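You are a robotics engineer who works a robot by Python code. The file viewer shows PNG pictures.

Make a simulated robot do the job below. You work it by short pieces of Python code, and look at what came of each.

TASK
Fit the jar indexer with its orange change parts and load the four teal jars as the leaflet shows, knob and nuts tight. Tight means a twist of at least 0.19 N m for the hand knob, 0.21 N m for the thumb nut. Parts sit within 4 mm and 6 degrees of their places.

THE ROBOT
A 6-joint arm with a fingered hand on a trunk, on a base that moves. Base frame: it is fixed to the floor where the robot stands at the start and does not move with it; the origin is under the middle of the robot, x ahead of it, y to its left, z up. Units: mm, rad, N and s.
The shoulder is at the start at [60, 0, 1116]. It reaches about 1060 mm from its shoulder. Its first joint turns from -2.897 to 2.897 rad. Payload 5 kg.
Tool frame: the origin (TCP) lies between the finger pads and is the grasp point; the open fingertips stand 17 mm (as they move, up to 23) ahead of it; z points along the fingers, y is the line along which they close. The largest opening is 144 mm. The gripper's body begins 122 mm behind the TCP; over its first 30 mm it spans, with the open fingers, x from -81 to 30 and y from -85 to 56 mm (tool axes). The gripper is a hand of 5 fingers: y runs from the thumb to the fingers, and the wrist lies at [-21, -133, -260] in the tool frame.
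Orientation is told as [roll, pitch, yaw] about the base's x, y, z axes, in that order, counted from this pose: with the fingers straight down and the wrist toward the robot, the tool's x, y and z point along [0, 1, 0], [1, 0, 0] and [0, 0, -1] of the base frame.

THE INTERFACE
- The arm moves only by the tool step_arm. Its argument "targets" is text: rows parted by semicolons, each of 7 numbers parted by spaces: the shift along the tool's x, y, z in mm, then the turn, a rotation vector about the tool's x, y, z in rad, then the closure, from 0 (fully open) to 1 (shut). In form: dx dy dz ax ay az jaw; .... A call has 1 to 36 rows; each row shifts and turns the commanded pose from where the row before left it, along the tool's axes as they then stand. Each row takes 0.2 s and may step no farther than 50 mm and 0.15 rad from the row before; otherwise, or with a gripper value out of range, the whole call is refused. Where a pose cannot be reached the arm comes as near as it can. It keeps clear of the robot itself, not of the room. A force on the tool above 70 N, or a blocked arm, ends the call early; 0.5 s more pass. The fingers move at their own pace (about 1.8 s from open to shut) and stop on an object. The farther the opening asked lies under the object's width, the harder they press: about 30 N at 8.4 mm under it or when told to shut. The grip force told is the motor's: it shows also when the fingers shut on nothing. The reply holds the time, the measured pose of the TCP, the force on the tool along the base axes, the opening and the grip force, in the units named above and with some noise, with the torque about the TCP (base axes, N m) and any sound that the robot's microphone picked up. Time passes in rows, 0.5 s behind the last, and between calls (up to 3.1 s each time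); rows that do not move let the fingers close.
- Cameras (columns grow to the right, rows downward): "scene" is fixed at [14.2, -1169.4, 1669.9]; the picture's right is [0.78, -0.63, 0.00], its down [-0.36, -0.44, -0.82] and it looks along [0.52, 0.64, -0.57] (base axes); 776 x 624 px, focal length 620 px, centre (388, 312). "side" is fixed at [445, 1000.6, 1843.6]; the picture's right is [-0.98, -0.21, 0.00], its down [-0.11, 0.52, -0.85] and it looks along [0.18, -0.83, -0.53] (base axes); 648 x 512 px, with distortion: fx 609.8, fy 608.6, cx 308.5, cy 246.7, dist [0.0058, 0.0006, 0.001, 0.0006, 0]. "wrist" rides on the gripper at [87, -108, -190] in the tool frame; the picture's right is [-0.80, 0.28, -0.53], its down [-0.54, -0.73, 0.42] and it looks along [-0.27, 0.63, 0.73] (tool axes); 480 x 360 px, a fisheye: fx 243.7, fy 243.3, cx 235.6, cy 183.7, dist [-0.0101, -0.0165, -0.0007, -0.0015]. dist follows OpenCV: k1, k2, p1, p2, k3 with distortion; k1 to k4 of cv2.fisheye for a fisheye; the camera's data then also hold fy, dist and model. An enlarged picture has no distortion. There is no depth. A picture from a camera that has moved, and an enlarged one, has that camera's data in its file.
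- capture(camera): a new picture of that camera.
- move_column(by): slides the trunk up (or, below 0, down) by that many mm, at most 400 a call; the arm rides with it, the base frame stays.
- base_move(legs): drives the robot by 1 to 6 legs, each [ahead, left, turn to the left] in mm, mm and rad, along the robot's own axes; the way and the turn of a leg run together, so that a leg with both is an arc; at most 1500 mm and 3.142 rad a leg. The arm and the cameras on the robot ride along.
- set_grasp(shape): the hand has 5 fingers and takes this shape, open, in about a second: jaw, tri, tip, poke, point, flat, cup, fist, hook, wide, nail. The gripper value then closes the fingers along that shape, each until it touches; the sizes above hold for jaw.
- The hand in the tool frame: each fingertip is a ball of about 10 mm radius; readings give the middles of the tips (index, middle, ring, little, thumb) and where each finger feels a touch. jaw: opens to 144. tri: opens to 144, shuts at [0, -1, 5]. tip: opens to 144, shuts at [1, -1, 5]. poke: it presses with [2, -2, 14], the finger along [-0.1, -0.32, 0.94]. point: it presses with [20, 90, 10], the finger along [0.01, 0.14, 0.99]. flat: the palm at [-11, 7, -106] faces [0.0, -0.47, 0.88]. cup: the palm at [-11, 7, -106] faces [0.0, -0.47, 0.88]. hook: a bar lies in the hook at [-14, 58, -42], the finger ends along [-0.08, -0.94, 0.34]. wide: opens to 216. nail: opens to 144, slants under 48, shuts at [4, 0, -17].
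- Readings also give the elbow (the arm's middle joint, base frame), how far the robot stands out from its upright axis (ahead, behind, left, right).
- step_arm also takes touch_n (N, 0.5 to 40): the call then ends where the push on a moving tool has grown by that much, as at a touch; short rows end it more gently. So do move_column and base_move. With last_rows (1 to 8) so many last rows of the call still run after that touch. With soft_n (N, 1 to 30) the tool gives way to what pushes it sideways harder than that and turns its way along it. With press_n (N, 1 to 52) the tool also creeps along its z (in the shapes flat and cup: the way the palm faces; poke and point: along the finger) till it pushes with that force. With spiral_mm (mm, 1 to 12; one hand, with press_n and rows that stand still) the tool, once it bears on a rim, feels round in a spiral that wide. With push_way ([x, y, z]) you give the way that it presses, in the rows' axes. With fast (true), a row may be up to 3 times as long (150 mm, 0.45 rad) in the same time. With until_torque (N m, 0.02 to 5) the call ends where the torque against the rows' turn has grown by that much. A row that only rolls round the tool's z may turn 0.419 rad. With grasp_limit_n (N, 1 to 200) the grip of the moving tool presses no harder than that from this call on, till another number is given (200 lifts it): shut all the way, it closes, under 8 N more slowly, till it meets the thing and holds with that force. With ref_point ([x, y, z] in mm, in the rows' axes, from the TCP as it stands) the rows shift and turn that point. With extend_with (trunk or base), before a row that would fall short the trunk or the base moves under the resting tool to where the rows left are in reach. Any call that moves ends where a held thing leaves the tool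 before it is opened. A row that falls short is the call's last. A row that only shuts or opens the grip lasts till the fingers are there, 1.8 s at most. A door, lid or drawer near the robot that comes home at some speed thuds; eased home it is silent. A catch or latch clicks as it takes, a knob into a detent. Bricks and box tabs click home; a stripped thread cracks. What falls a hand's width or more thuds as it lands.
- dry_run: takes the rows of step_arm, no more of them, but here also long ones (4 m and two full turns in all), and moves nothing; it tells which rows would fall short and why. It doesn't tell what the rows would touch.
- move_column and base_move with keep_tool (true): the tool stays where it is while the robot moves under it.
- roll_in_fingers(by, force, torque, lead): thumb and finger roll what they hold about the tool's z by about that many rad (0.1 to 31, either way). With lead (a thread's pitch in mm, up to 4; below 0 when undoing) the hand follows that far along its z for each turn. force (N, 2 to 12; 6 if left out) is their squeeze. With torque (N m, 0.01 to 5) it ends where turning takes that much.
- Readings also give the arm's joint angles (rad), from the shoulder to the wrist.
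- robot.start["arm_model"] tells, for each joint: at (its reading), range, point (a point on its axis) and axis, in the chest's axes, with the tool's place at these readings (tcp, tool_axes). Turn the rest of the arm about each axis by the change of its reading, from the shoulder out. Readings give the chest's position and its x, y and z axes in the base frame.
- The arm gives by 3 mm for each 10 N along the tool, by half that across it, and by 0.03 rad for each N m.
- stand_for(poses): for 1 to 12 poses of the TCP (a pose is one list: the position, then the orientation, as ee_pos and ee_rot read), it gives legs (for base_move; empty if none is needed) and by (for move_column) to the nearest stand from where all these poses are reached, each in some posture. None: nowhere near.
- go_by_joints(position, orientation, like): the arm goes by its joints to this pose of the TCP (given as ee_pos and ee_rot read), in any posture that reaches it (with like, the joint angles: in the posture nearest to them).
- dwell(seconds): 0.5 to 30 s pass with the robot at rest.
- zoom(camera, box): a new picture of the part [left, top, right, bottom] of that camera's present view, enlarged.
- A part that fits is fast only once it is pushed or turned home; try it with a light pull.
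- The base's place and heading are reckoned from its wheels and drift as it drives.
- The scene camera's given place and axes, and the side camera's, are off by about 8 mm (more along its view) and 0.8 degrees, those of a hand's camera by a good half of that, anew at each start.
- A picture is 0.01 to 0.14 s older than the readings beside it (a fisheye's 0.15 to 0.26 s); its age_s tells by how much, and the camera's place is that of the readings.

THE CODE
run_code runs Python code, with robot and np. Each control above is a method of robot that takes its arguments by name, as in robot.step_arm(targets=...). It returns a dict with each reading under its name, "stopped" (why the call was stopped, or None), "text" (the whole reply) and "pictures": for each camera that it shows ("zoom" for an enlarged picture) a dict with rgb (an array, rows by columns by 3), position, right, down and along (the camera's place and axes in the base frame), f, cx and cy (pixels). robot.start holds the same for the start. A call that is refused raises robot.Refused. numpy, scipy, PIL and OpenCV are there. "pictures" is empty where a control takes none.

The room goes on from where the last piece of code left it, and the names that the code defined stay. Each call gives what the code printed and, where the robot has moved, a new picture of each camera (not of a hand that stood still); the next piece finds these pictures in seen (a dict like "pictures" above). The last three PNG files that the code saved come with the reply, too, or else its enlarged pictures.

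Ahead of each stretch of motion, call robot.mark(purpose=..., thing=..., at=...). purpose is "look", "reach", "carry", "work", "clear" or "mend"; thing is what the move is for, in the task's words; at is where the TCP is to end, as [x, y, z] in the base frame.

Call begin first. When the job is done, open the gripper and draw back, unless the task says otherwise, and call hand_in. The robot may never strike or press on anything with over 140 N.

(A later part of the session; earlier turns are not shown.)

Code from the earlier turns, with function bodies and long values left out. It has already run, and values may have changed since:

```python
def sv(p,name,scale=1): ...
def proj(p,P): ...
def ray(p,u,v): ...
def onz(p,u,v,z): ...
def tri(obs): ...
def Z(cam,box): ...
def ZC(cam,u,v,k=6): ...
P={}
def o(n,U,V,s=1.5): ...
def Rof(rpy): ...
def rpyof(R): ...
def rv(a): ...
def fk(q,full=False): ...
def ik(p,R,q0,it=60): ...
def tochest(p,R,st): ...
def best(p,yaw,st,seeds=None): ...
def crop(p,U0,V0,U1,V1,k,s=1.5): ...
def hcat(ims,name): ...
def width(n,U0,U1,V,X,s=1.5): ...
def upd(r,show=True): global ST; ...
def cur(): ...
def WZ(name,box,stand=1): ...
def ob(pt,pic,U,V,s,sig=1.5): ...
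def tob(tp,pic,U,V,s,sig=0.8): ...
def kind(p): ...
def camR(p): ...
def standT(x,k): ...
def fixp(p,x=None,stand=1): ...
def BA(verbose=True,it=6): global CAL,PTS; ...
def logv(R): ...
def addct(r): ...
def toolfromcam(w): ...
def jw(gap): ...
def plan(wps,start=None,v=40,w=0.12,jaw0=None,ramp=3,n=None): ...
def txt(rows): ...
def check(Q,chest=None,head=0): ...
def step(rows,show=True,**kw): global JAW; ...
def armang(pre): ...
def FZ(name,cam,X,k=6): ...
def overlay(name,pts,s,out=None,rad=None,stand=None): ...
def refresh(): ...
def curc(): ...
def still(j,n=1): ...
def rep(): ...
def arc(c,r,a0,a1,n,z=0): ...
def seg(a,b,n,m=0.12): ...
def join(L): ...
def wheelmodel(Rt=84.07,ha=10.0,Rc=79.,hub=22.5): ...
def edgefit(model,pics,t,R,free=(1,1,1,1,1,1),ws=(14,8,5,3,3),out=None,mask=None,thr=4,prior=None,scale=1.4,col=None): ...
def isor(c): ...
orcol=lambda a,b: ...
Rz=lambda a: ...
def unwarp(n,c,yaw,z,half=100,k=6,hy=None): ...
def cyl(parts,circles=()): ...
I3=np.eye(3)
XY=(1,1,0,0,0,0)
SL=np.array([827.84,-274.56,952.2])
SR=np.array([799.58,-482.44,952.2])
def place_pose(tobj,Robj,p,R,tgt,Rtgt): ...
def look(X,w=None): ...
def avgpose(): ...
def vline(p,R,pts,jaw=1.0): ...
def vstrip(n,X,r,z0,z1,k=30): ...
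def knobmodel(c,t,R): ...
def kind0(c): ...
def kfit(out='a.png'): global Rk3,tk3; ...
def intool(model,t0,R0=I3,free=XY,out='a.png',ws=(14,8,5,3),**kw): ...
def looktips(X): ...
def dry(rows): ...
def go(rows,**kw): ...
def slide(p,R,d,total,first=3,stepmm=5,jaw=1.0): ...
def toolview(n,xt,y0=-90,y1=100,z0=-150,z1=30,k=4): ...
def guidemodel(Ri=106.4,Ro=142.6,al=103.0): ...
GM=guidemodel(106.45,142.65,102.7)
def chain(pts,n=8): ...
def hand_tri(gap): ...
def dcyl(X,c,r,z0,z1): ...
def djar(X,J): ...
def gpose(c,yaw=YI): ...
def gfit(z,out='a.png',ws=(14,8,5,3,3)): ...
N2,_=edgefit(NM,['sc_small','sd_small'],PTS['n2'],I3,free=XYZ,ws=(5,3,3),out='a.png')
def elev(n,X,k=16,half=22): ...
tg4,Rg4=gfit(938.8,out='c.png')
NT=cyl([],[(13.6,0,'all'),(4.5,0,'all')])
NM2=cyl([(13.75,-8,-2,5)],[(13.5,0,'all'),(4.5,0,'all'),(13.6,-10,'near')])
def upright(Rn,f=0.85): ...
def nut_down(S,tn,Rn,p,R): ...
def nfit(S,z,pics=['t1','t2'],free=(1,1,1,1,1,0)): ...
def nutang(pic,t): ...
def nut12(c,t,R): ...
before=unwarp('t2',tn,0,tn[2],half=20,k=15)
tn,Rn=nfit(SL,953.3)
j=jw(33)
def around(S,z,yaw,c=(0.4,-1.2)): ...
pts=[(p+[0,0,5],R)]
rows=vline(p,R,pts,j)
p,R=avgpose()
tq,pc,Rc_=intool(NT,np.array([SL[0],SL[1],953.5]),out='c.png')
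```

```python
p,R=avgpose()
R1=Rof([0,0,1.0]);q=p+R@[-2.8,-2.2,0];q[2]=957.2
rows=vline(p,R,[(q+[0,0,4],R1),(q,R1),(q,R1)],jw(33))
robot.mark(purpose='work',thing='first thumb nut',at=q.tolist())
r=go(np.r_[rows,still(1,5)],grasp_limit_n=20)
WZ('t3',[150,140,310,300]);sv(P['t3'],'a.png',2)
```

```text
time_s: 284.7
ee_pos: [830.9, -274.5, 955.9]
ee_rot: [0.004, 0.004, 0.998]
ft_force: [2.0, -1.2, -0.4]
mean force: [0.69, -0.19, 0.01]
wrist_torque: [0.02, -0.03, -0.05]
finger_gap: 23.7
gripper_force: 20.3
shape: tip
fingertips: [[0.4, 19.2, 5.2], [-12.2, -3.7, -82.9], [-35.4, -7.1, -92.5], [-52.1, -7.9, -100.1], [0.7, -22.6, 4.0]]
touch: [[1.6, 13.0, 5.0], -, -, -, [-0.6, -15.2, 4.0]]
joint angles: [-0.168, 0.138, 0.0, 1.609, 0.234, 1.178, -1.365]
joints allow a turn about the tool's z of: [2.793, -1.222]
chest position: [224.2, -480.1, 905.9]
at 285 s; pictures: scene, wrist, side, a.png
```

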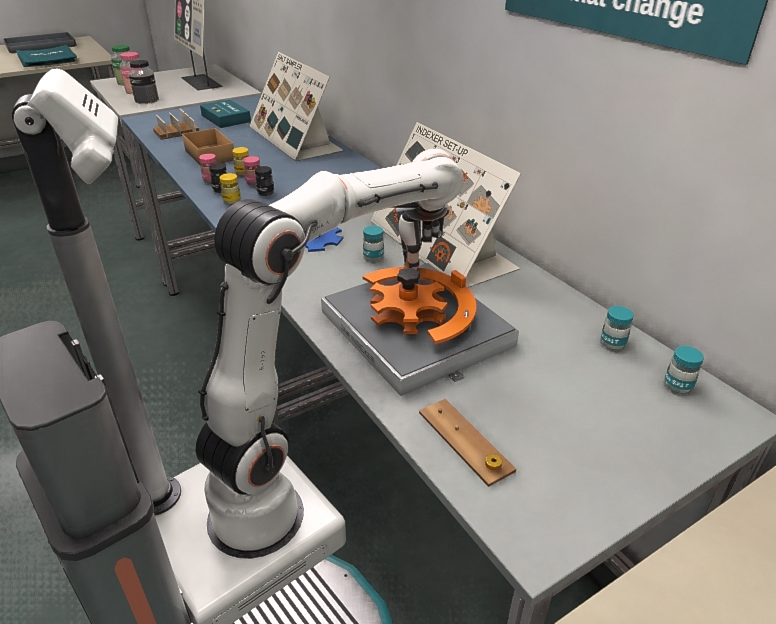

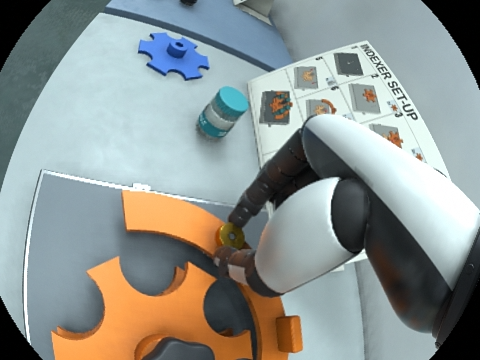

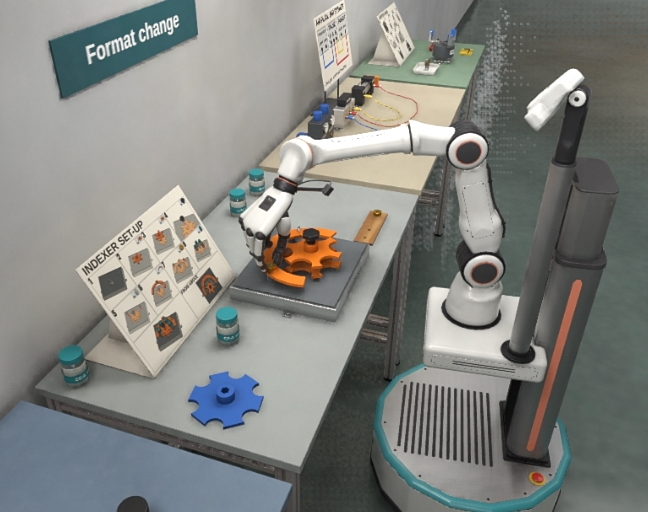

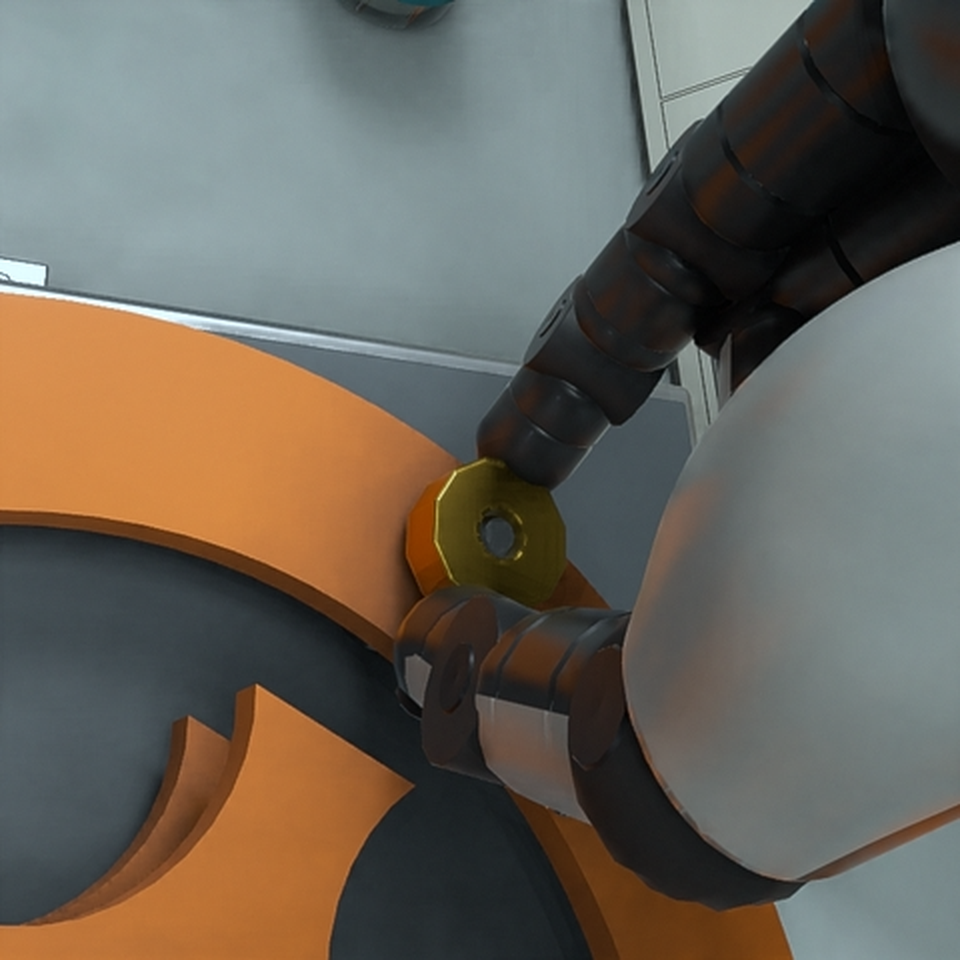

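```python
FZ('t2','side',SL);before=unwarp('t2',tn,0,tn[2],half=20,k=15)
r=step(np.tile([0,0,0,0,0,0.025,1.],(28,1)),until_torque=0.3,ref_point=[0.5,-1.4,0])
look(SL+[0,0,3]);sv(P['t3'],'a.png',2)
hcat([before,unwarp('t2',tn,0,tn[2],half=20,k=15)],'c.png')
```

```text
time_s: 293.4
ee_pos: [829.2, -274.5, 957.8]
ee_rot: [-0.002, 0.008, 0.329]
ft_force: [0.1, -0.9, 0.0]
wrist_torque: [0.02, -0.02, 0.26]
finger_gap: 21.3
gripper_force: 19.8
shape: tip
fingertips: [[0.4, 19.2, 5.2], [-12.2, -3.7, -82.9], [-36.0, -5.4, -92.8], [-52.1, -7.9, -100.1], [0.7, -22.6, 4.0]]
touch: [[-1.1, 12.1, 6.0], -, -, -, [2.1, -15.3, 4.2]]
joint angles: [-0.323, 0.003, 0.0, 1.761, -0.22, 0.859, -0.237]
joints allow a turn about the tool's z of: [2.094, -1.92]
chest position: [223.9, -480.1, 905.9]
stopped in row 28: the torque grew by the amount asked; the commanded pose is now the measured one
at 293 s; pictures: scene, wrist, side, a.png, c.png
```

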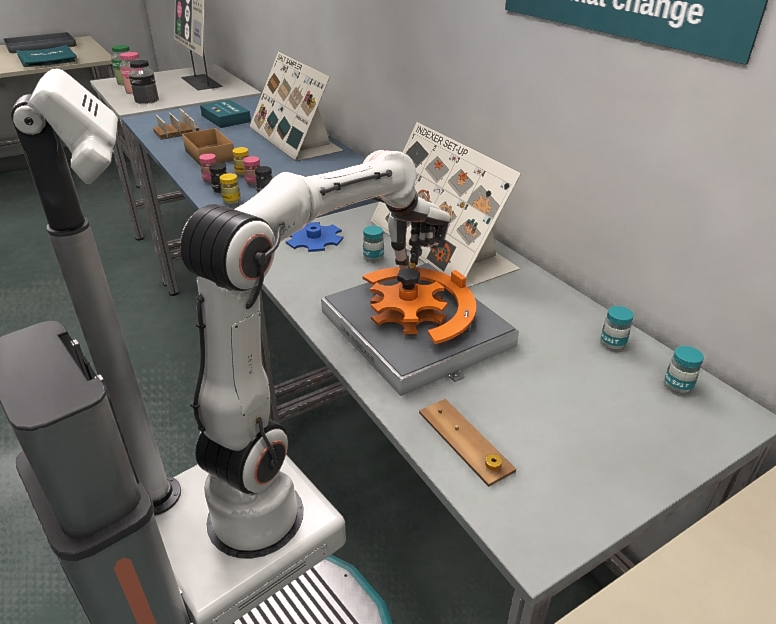

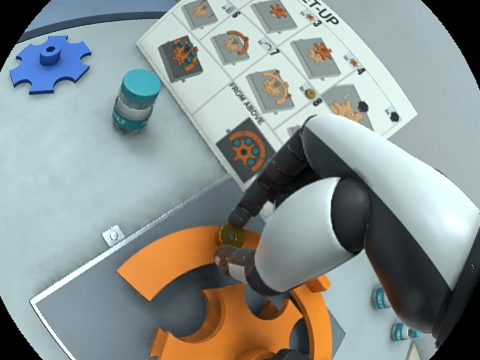

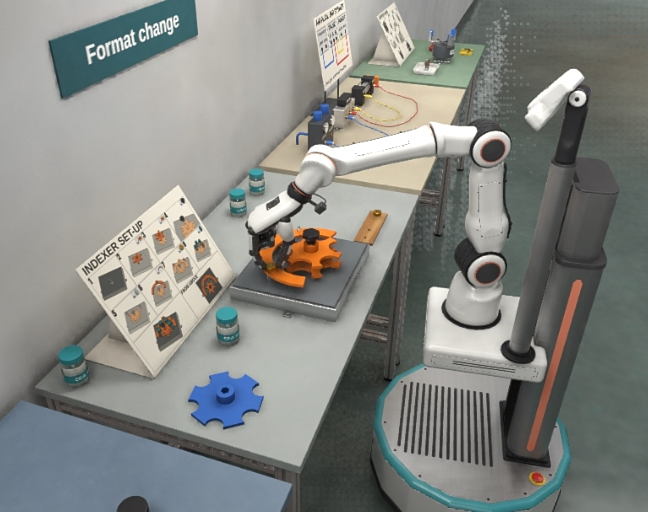

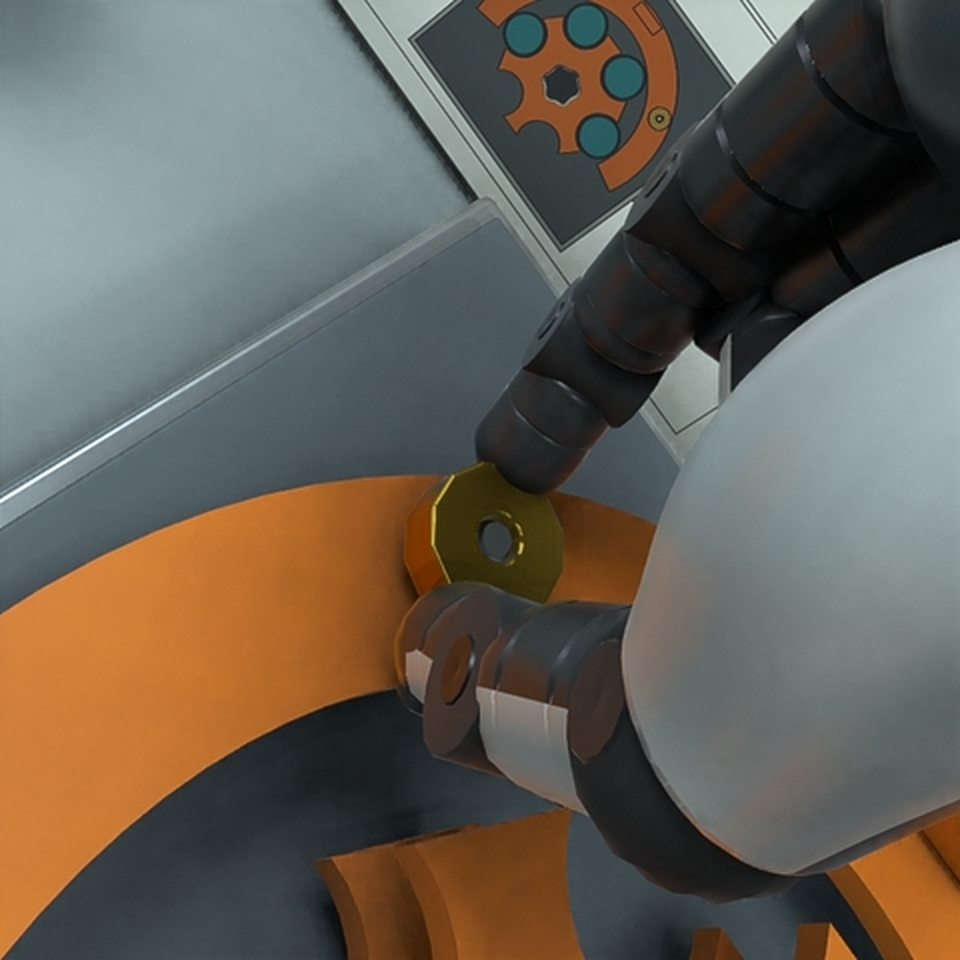

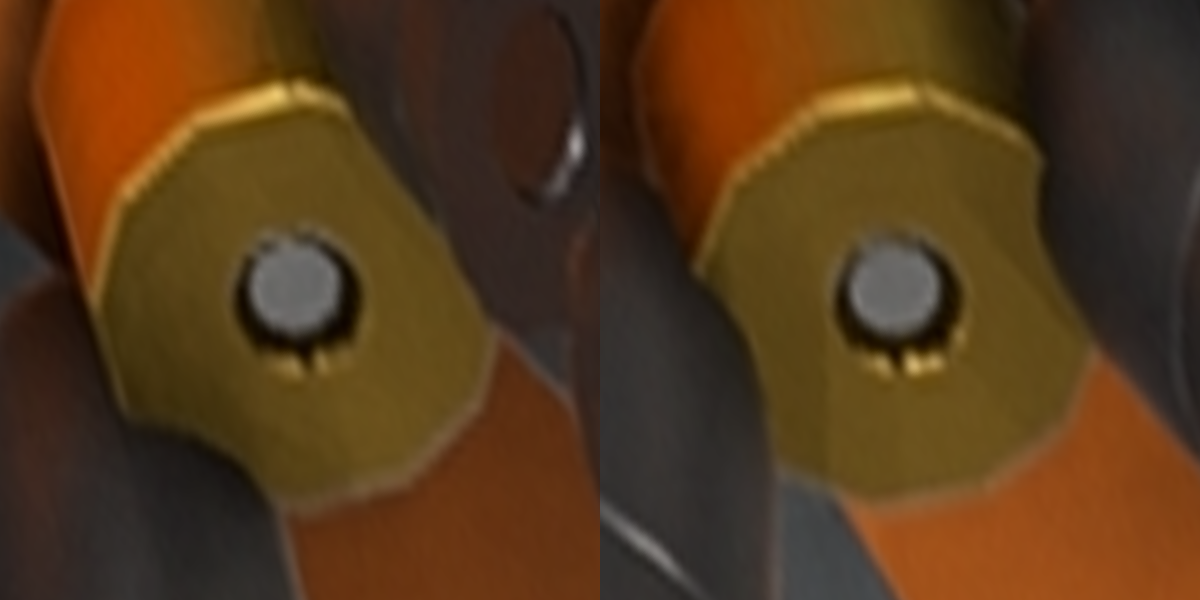

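```python
r=step(np.tile([0,0,0,0,0,0.02,1.],(12,1)),until_torque=0.09,ref_point=[0.5,-1.4,0])
T=[r['wrist_torque'][2]]
for i in range(2):
    r=upd(robot.dwell(seconds=0.5),False);T.append(r['wrist_torque'][2])
print(T,r['mean force'],r['touch'])
FZ('t2','side',SL);hcat([before,unwarp('t2',tn,0,tn[2],half=20,k=15)],'c.png')
```

```text
time_s: 296.8
ee_pos: [829.0, -274.6, 958.0]
ee_rot: [0.001, 0.004, 0.203]
ft_force: [-0.1, -1.6, -0.3]
wrist_torque: [0.01, 0.02, 0.32]
finger_gap: 21.0
gripper_force: 20.4
shape: tip
fingertips: [[1.5, 19.7, 5.7], [-12.2, -3.7, -82.9], [-36.0, -5.4, -92.8], [-52.1, -7.9, -100.1], [0.7, -22.6, 4.0]]
touch: [[-0.7, 13.3, 6.0], -, -, -, [1.9, -14.9, 4.8]]
joint angles: [-0.361, -0.002, 0.0, 1.768, -0.367, 0.869, 0.002]
joints allow a turn about the tool's z of: [1.92, -2.094]
chest position: [223.9, -480.1, 905.9]
stopped in row 8: the torque grew by the amount asked; the commanded pose is now the measured one
[0.32, 0.35, 0.38] [-0.73, -1.21, -0.76] [[-0.6, 13.1, 5.8], None, None, None, [3.1, -15.0, 4.9]]
at 298 s; pictures: scene, wrist, side, c.png
```

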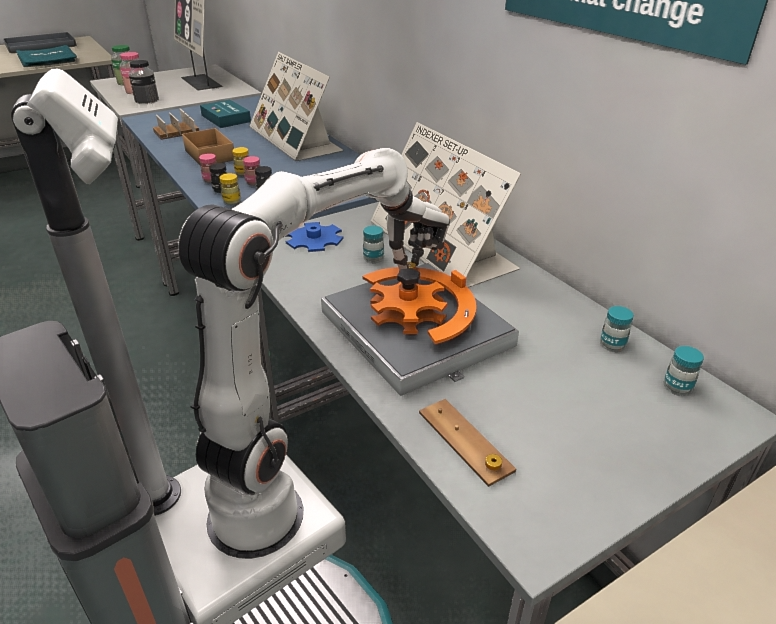

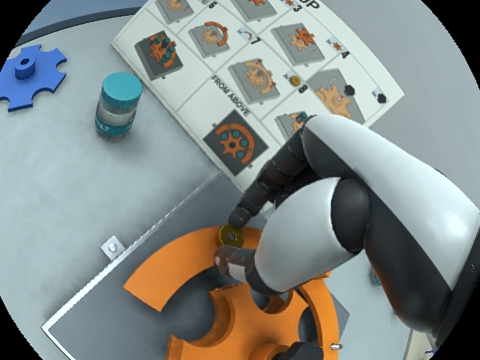

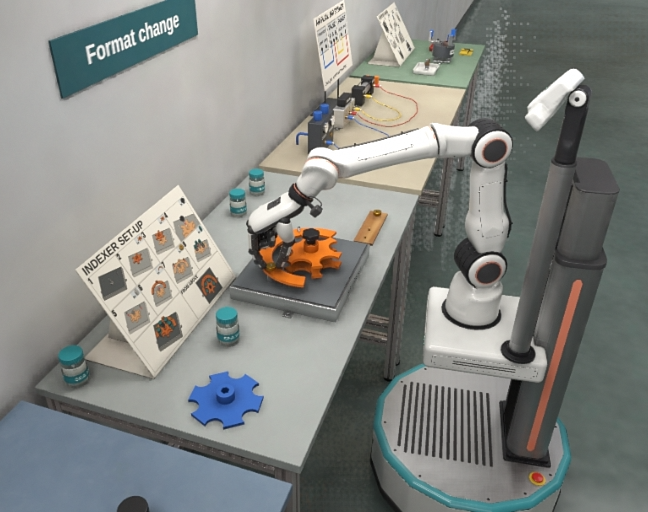

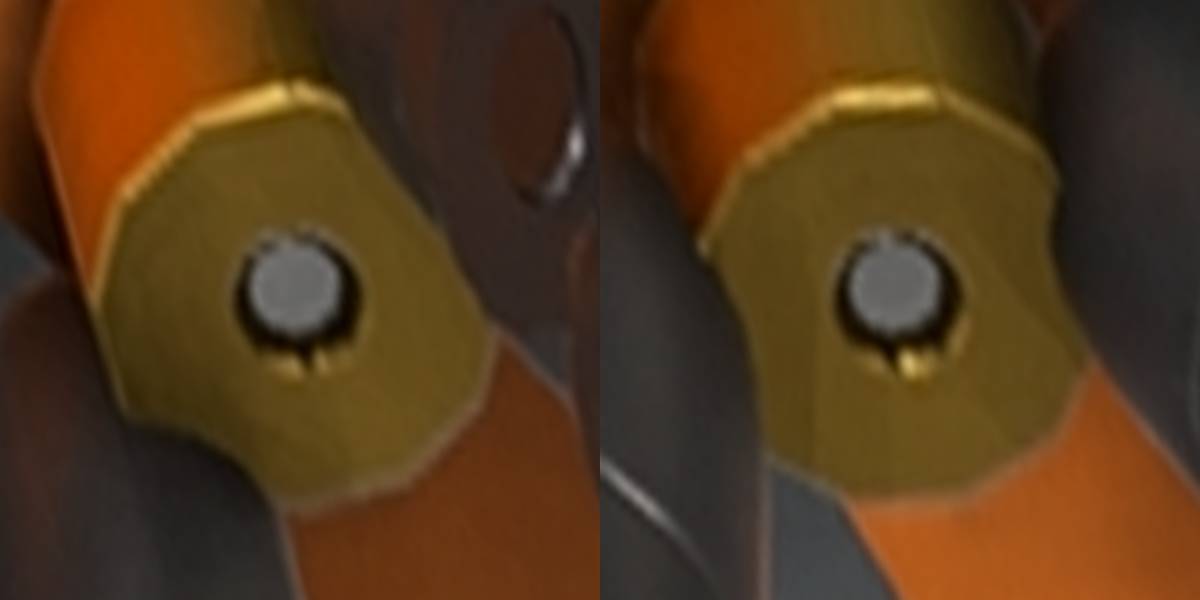

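```python
p,R=avgpose();rp=rpyof(R)
robot.mark(purpose='clear',thing='first thumb nut',at=[829,-275,995])
rows,Q=plan([(p+[0,0,38],[0,0,rp[2]],jw(36))],start=(p,R),jaw0=jw(34),v=20,ramp=2)
r=go(np.r_[still(jw(34)),rows],show=False);print(r['stopped'],r['ee_pos'],r['finger_gap'])
FZ('t2','side',SL);hcat([before,unwarp('t2',tn,0,tn[2],half=20,k=15)],'c.png')
yn=0.127
robot.mark(purpose='reach',thing='second thumb nut',at=[float(N2[0]),float(N2[1]),886])
rows,Q=plan([([822,-310,1028],[0,0,0.2],jw(38)),([798,-410,1038],[0,0,0.19],jw(40)),([715,-610,1000],[0,0,0.17],jw(40)),([N2[0]+16,N2[1]+12,938],[0,0,yn],jw(40)),([N2[0]+1,N2[1]+0.5,910],[0,0,yn],jw(40))],start=avgpose(),v=42,w=0.11)
check(Q)
r=go(np.r_[rows,still(jw(40),2)])
looktips(N2+[0,0,15])
tq,pc,Rc_=intool(NT,N2);print('offset to tool',tq-pc, N2-avgpose()[0])
```

```text
None [830.5, -275.0, 995.8] 35.0
n 16 max err 0.0 min sv 102.0 max dq 0.14 q [ 1.03 -0.23  0.    2.12  0.33  1.26 -1.78]
time_s: 304.9
ee_pos: [599.9, -748.5, 906.7]
ee_rot: [0.001, -0.005, 0.131]
ft_force: [-1.0, -0.1, -0.3]
mean force: [-0.16, -0.13, -0.25]
wrist_torque: [-0.01, -0.01, -0.02]
finger_gap: 38.3
gripper_force: 0.0
shape: tip
fingertips: [[-0.2, 29.0, 5.5], [-12.3, -5.1, -67.2], [-36.6, -10.1, -77.3], [-52.0, -12.4, -87.9], [-0.4, -31.4, 3.8]]
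joint angles: [1.026, -0.234, 0.0, 2.128, 0.339, 1.255, -1.792]
joints allow a turn about the tool's z of: [0.524, -1.047]
chest position: [223.3, -480.9, 905.9]
[ 600.21 -748.35  907.22] [ 0.08 -0.32  7.52]
fit [ 600.88 -748.32  882.2 ] rpy [0. 0. 0.] n [96] med [0.29]
offset to tool [  0.35  -0.12 -25.53] [ -1.79   0.51 -25.02]
at 305 s; pictures: scene, wrist, side, c.png, b.png, a.png
```

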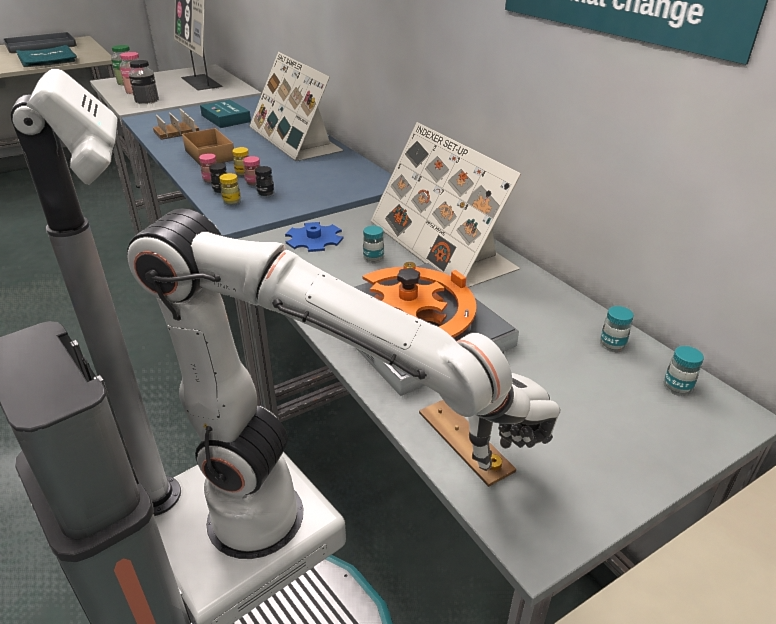

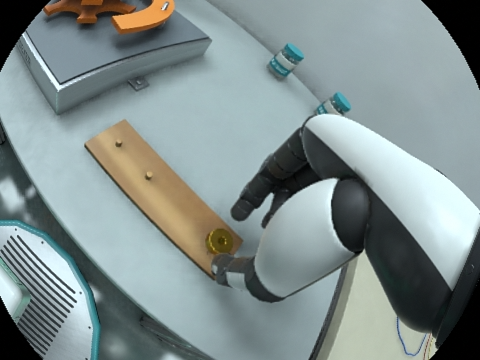

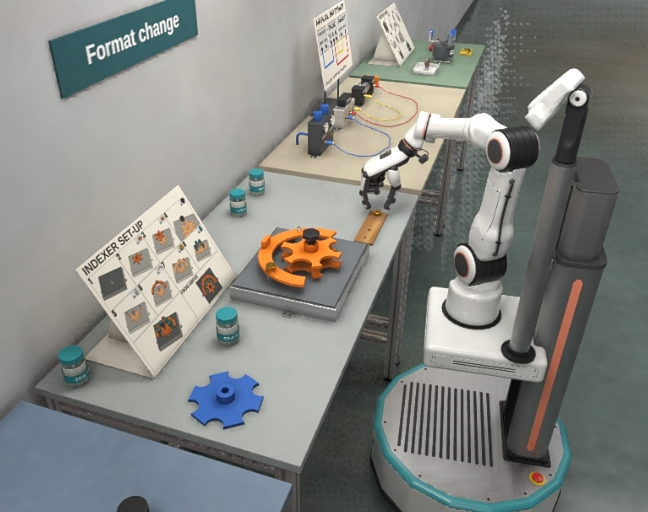

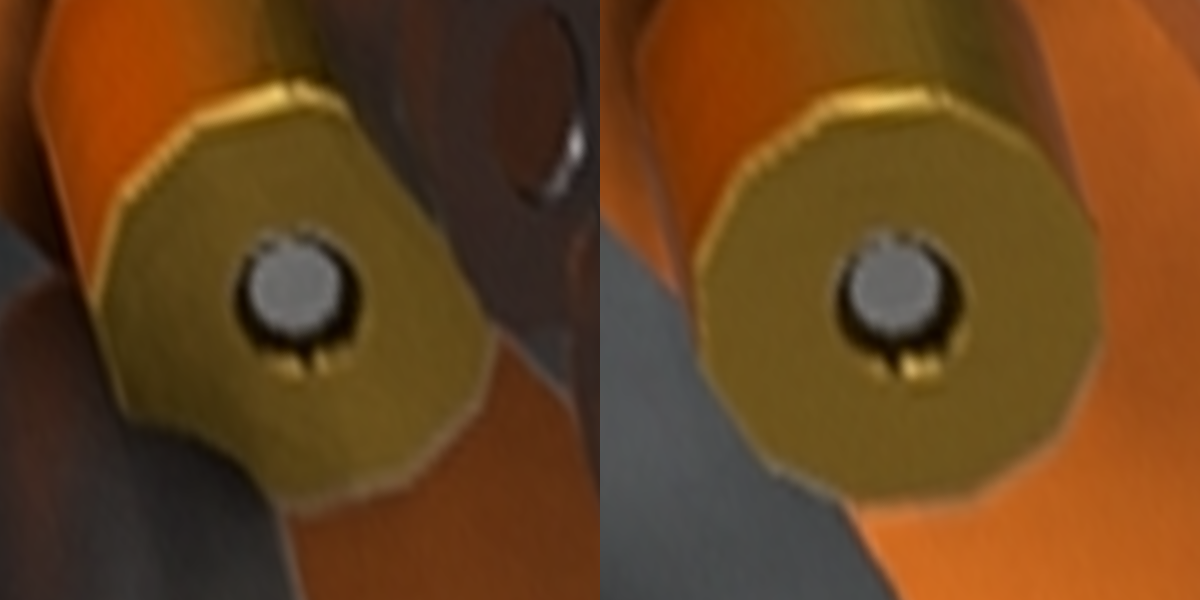

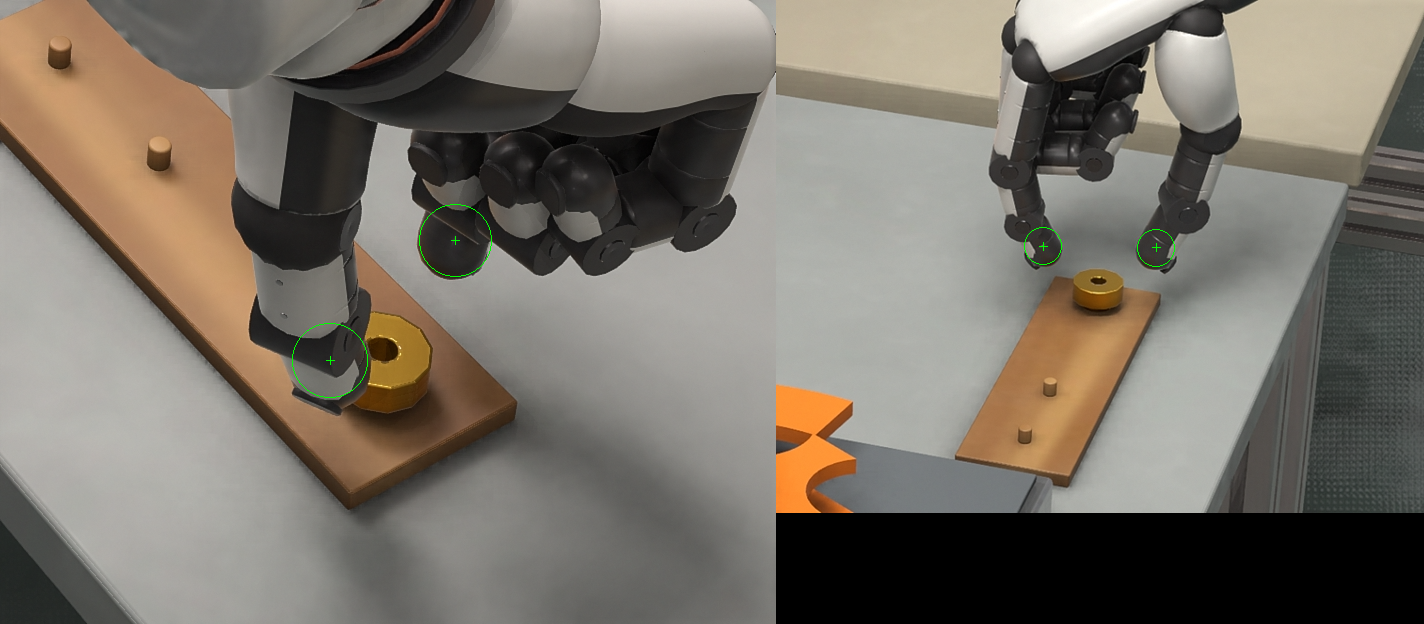

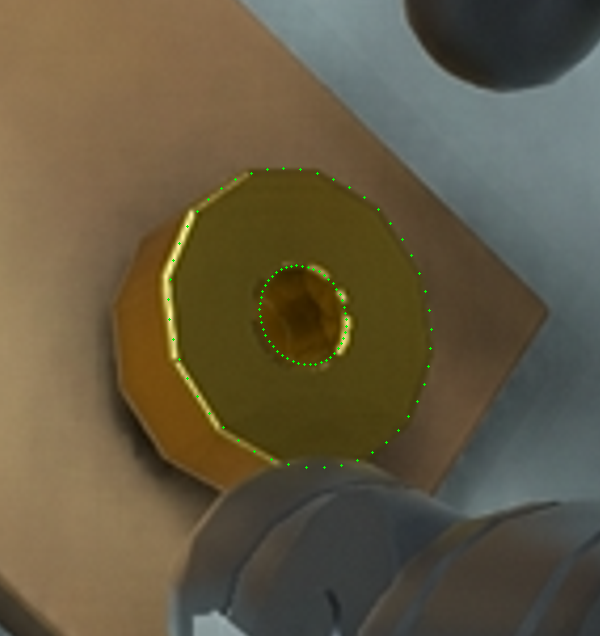

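```python
p,R=avgpose()
g=p+[0.5,0.4,0];g[2]=885.8
rows,Q=plan([(g+[0,0,12],[0,0,yn],jw(38)),(g,[0,0,yn],jw(36))],start=(p,R),v=5,ramp=1)
r=go(rows,touch_n=2.5,show=False);print(r['stopped'],r['ee_pos'],r['ft_force'])
r=go(still(1.0,4),grasp_limit_n=10)
assert r['gripper_force']>7 and 19<r['finger_gap']<27
p,R=avgpose();inT=np.array([1.0,-1.0,3.8])
yR=0.45;Rt=Rof([0,0,yR]);pt=np.array([SR[0],SR[1],952.2+5+15])-Rt@inT
robot.mark(purpose='carry',thing='second thumb nut',at=[float(pt[0]),float(pt[1]),961])
up=vline(p,R,[(p+[0,0,z],R) for z in (3,8,17)])
rows,Q=plan([(p+[3,3,42],[0,0,yn],1),([715,-600,990],[0,0,0.3],1),(pt+[-8,-10,18],[0,0,yR-0.02],1),(pt,[0,0,yR],1)],start=(p+[0,0,17],R),v=34,w=0.11)
check(Q)
r=go(np.r_[up,rows,still(1,2)]);p,R=avgpose();print(p,np.degrees(rpyof(R)))
look(SR+[0,0,10])
tn,Rn=edgefit(NM2,['t1','t2','t3'],p+R@inT,I3,free=(1,1,1,1,1,0),ws=(10,6,4,3,3),out='a.png')
tn,Rn=edgefit(NM2,['t1','t2'],tn,Rn,free=(1,1,1,1,1,0),ws=(4,3,3),out='b.png')
print('bottom',tn+Rn@[0,0,-15]-SR)
```

```text
None [601.4, -748.0, 886.0] [-0.2, 0.9, 0.8]
time_s: 308.1
ee_pos: [601.5, -748.1, 885.9]
ee_rot: [0.001, -0.005, 0.123]
ft_force: [0.6, -0.1, -0.1]
mean force: [-0.21, -0.18, 0.3]
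wrist_torque: [-0.02, 0.02, 0.03]
finger_gap: 24.1
gripper_force: 9.9
shape: tip
fingertips: [[0.6, 20.8, 4.5], [-11.9, -5.1, -78.0], [-35.3, -8.4, -87.8], [-51.1, -9.7, -97.5], [0.5, -20.5, 3.5]]
touch: [[0.2, 13.9, 5.1], -, -, -, [1.2, -12.4, 5.2]]
joint angles: [1.021, -0.22, 0.0, 2.168, 0.377, 1.194, -1.801]
joints allow a turn about the tool's z of: [0.698, -1.222]
chest position: [223.3, -480.9, 905.9]
n 14 max err 0.0 min sv 110.0 max dq 0.08 q [ 0.2  -0.1   0.    1.83  0.18  1.09 -1.13]
time_s: 312.9
ee_pos: [799.6, -482.3, 972.9]
ee_rot: [0.007, 0.007, 0.449]
ft_force: [1.0, 0.0, -1.2]
mean force: [0.26, 0.12, -0.47]
wrist_torque: [0.0, 0.0, 0.0]
finger_gap: 23.5
gripper_force: 9.6
shape: tip
fingertips: [[0.8, 22.3, 4.7], [-11.8, -2.7, -83.9], [-35.5, -6.2, -93.6], [-53.5, -7.5, -100.3], [0.7, -21.5, 3.4]]
touch: [[-0.1, 13.9, 5.0], -, -, -, [1.6, -11.9, 4.3]]
joint angles: [0.19, -0.099, 0.0, 1.833, 0.175, 1.084, -1.122]
joints allow a turn about the tool's z of: [2.793, -1.396]
chest position: [223.8, -480.5, 905.9]
[ 800.62 -481.71  973.3 ] [ 0.34  0.31 25.71]
fit [ 801.74 -480.81  969.54] rpy [-1.37  0.68 -0.01] n [59, 121, 69] med [0.28, 0.32, 0.51]
fit [ 801.69 -480.47  969.66] rpy [-0.75  0.11 -0.01] n [60, 119] med [0.26, 0.25]
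bottom [2.08 1.77 2.46]
at 313 s; pictures: scene, wrist, side, a.png, b.png
```

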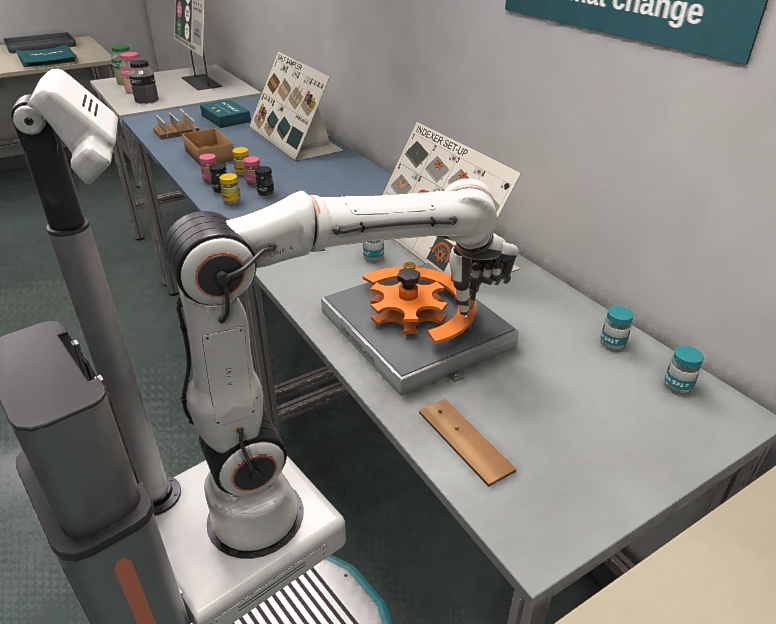

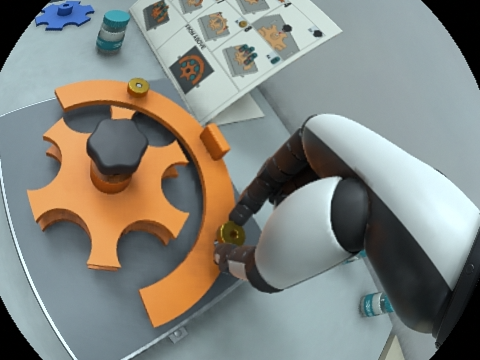

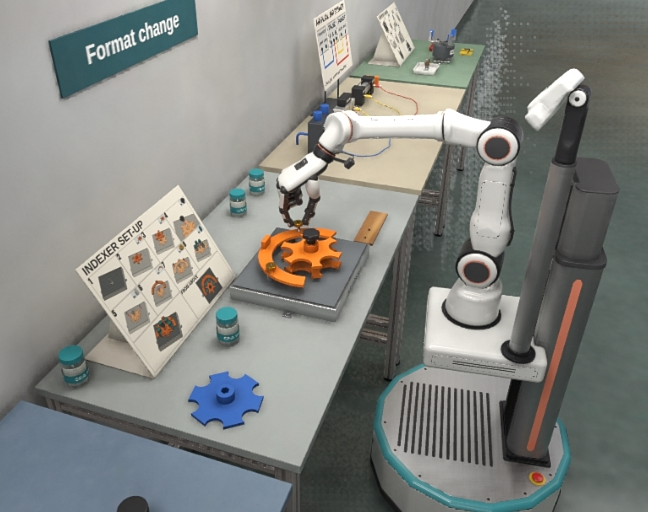

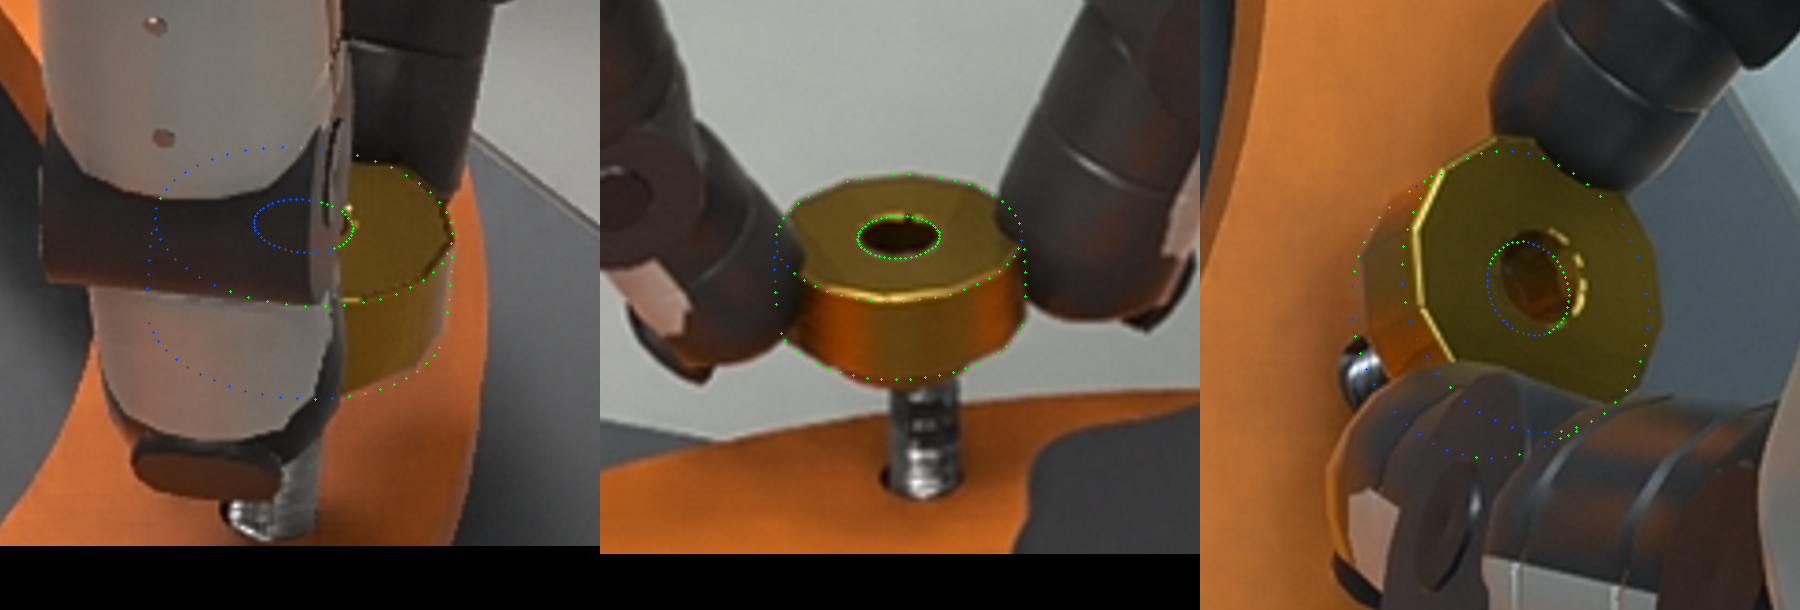

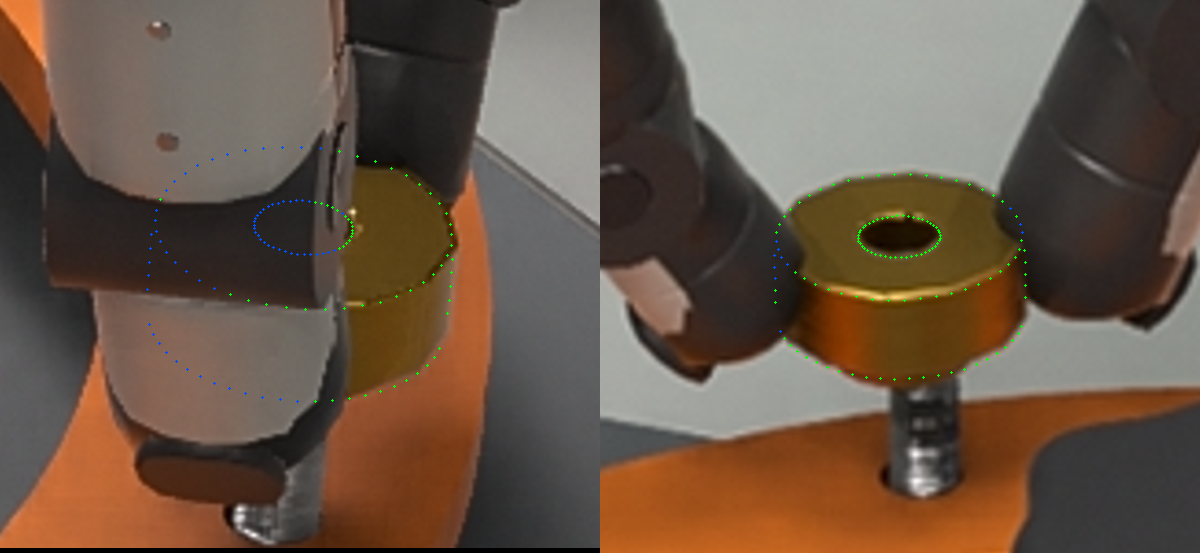

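```python
u0=proj(fixp(P['t1']),tn)[0,0]
mk=lambda c,X:(proj(c,X)[:,0]>u0+15) if kind0(c)==0 else np.ones(len(X),bool)
tn,Rn=edgefit(NM2,['t1','t2'],tn,Rn,free=(1,1,1,1,1,0),ws=(6,4,3,3),mask=mk,out='b.png',thr=2)
print('bottom',tn+Rn@[0,0,-15]-SR)
WZ('t4',[20,60,290,340])
ta,Ra=edgefit(GM,['t4'],tg4,Rg4,col=orcol,ws=(8,5,3,3),out='a.png')
D=Rg4@Ra.T
tq,_=edgefit(NT,['t3'],ta+D.T@(tn-tg4),I3,free=XY,ws=(12,8,5,3),out='c.png')
tqw=tg4+D@(tq-ta);c=fixp(P['t3'])['position'];cw=tg4+D@(c-ta)
print('wrist-based',tqw-SR)
```

```text
fit [ 801.66 -480.45  969.68] rpy [-0.79  0.32 -0.01] n [31, 125] med [0.24, 0.26]
bottom [2.   1.78 2.48]
fit [ 741.19 -368.04  941.08] rpy [ 0.28 -0.16 -7.21] n [166] med [0.36]
fit [ 802.24 -480.57  971.94] rpy [0. 0. 0.] n [86] med [0.25]
wrist-based [ 1.99  0.94 17.49]
at 313 s; pictures: b.png, a.png, c.png
```

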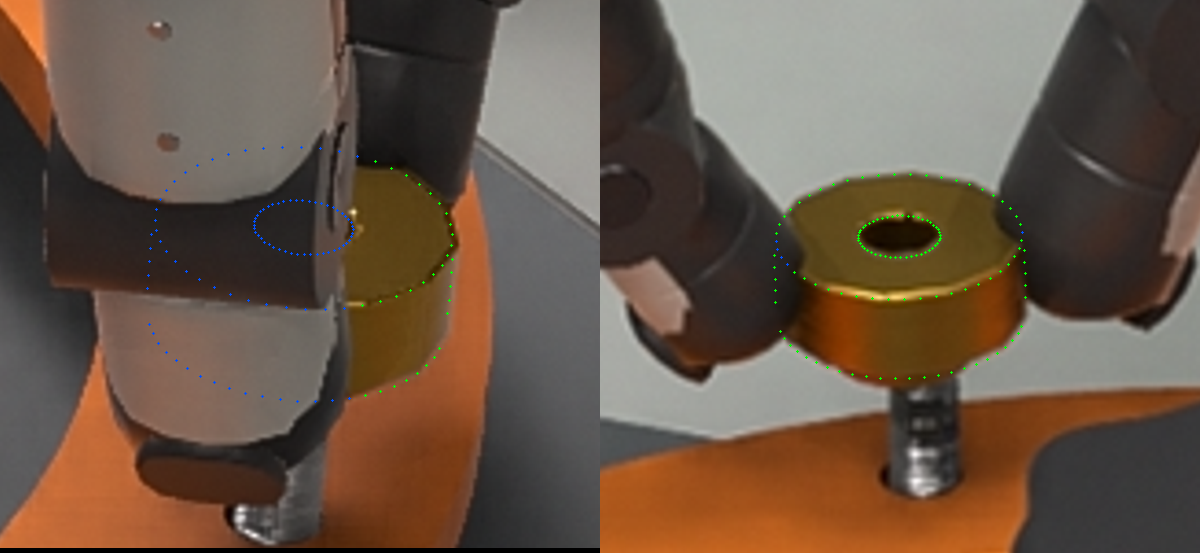

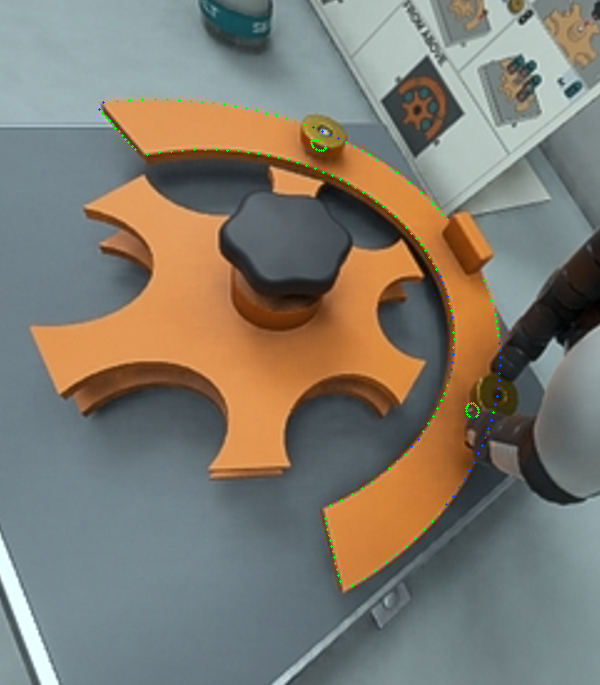

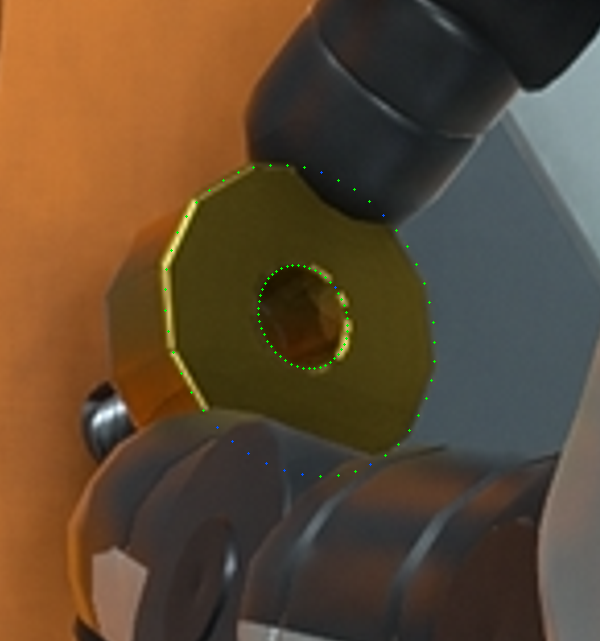

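```python
p,R=avgpose()
r=nut_down(SR,tn+[0,-0.4,0],Rn,p,R);p,R=avgpose();print(p)
def nfitR(z):
    look(SR);u0=proj(fixp(P['t1']),[SR[0],SR[1],z])[0,0]
    t_,R_=edgefit(NM2,['t2'],[SR[0],SR[1],z],I3,free=(0,0,1,0,0,0),ws=(8,6,4,3,3),out='a.png');sv(P['t3'],'b.png',2);return t_,R_
tn,Rn=nfitR(p[2]-3.5)
```

```text
time_s: 316.0
ee_pos: [798.1, -484.9, 961.0]
ee_rot: [0.008, -0.002, 0.449]
ft_force: [-0.1, 1.0, 0.4]
wrist_torque: [0.0, 0.0, 0.01]
finger_gap: 23.5
gripper_force: 10.1
shape: tip
fingertips: [[0.8, 22.3, 4.7], [-11.8, -2.7, -83.9], [-35.5, -6.2, -93.6], [-53.5, -7.5, -100.3], [0.3, -19.4, 4.3]]
touch: [[0.2, 14.1, 5.3], -, -, -, [1.9, -10.9, 3.7]]
joint angles: [0.202, -0.105, 0.0, 1.871, 0.213, 1.051, -1.148]
joints allow a turn about the tool's z of: [2.793, -1.396]
chest position: [223.8, -480.4, 905.9]
stopped in row 11: the force on the tool changed by as much as was asked; the commanded pose now lies on the row's line, as far along as the tool got
[ 798.54 -484.35  960.8 ]
fit [ 799.58 -482.44  956.94] rpy [0. 0. 0.] n [111] med [0.36]
at 316 s; pictures: scene, wrist, side, a.png, b.png
```

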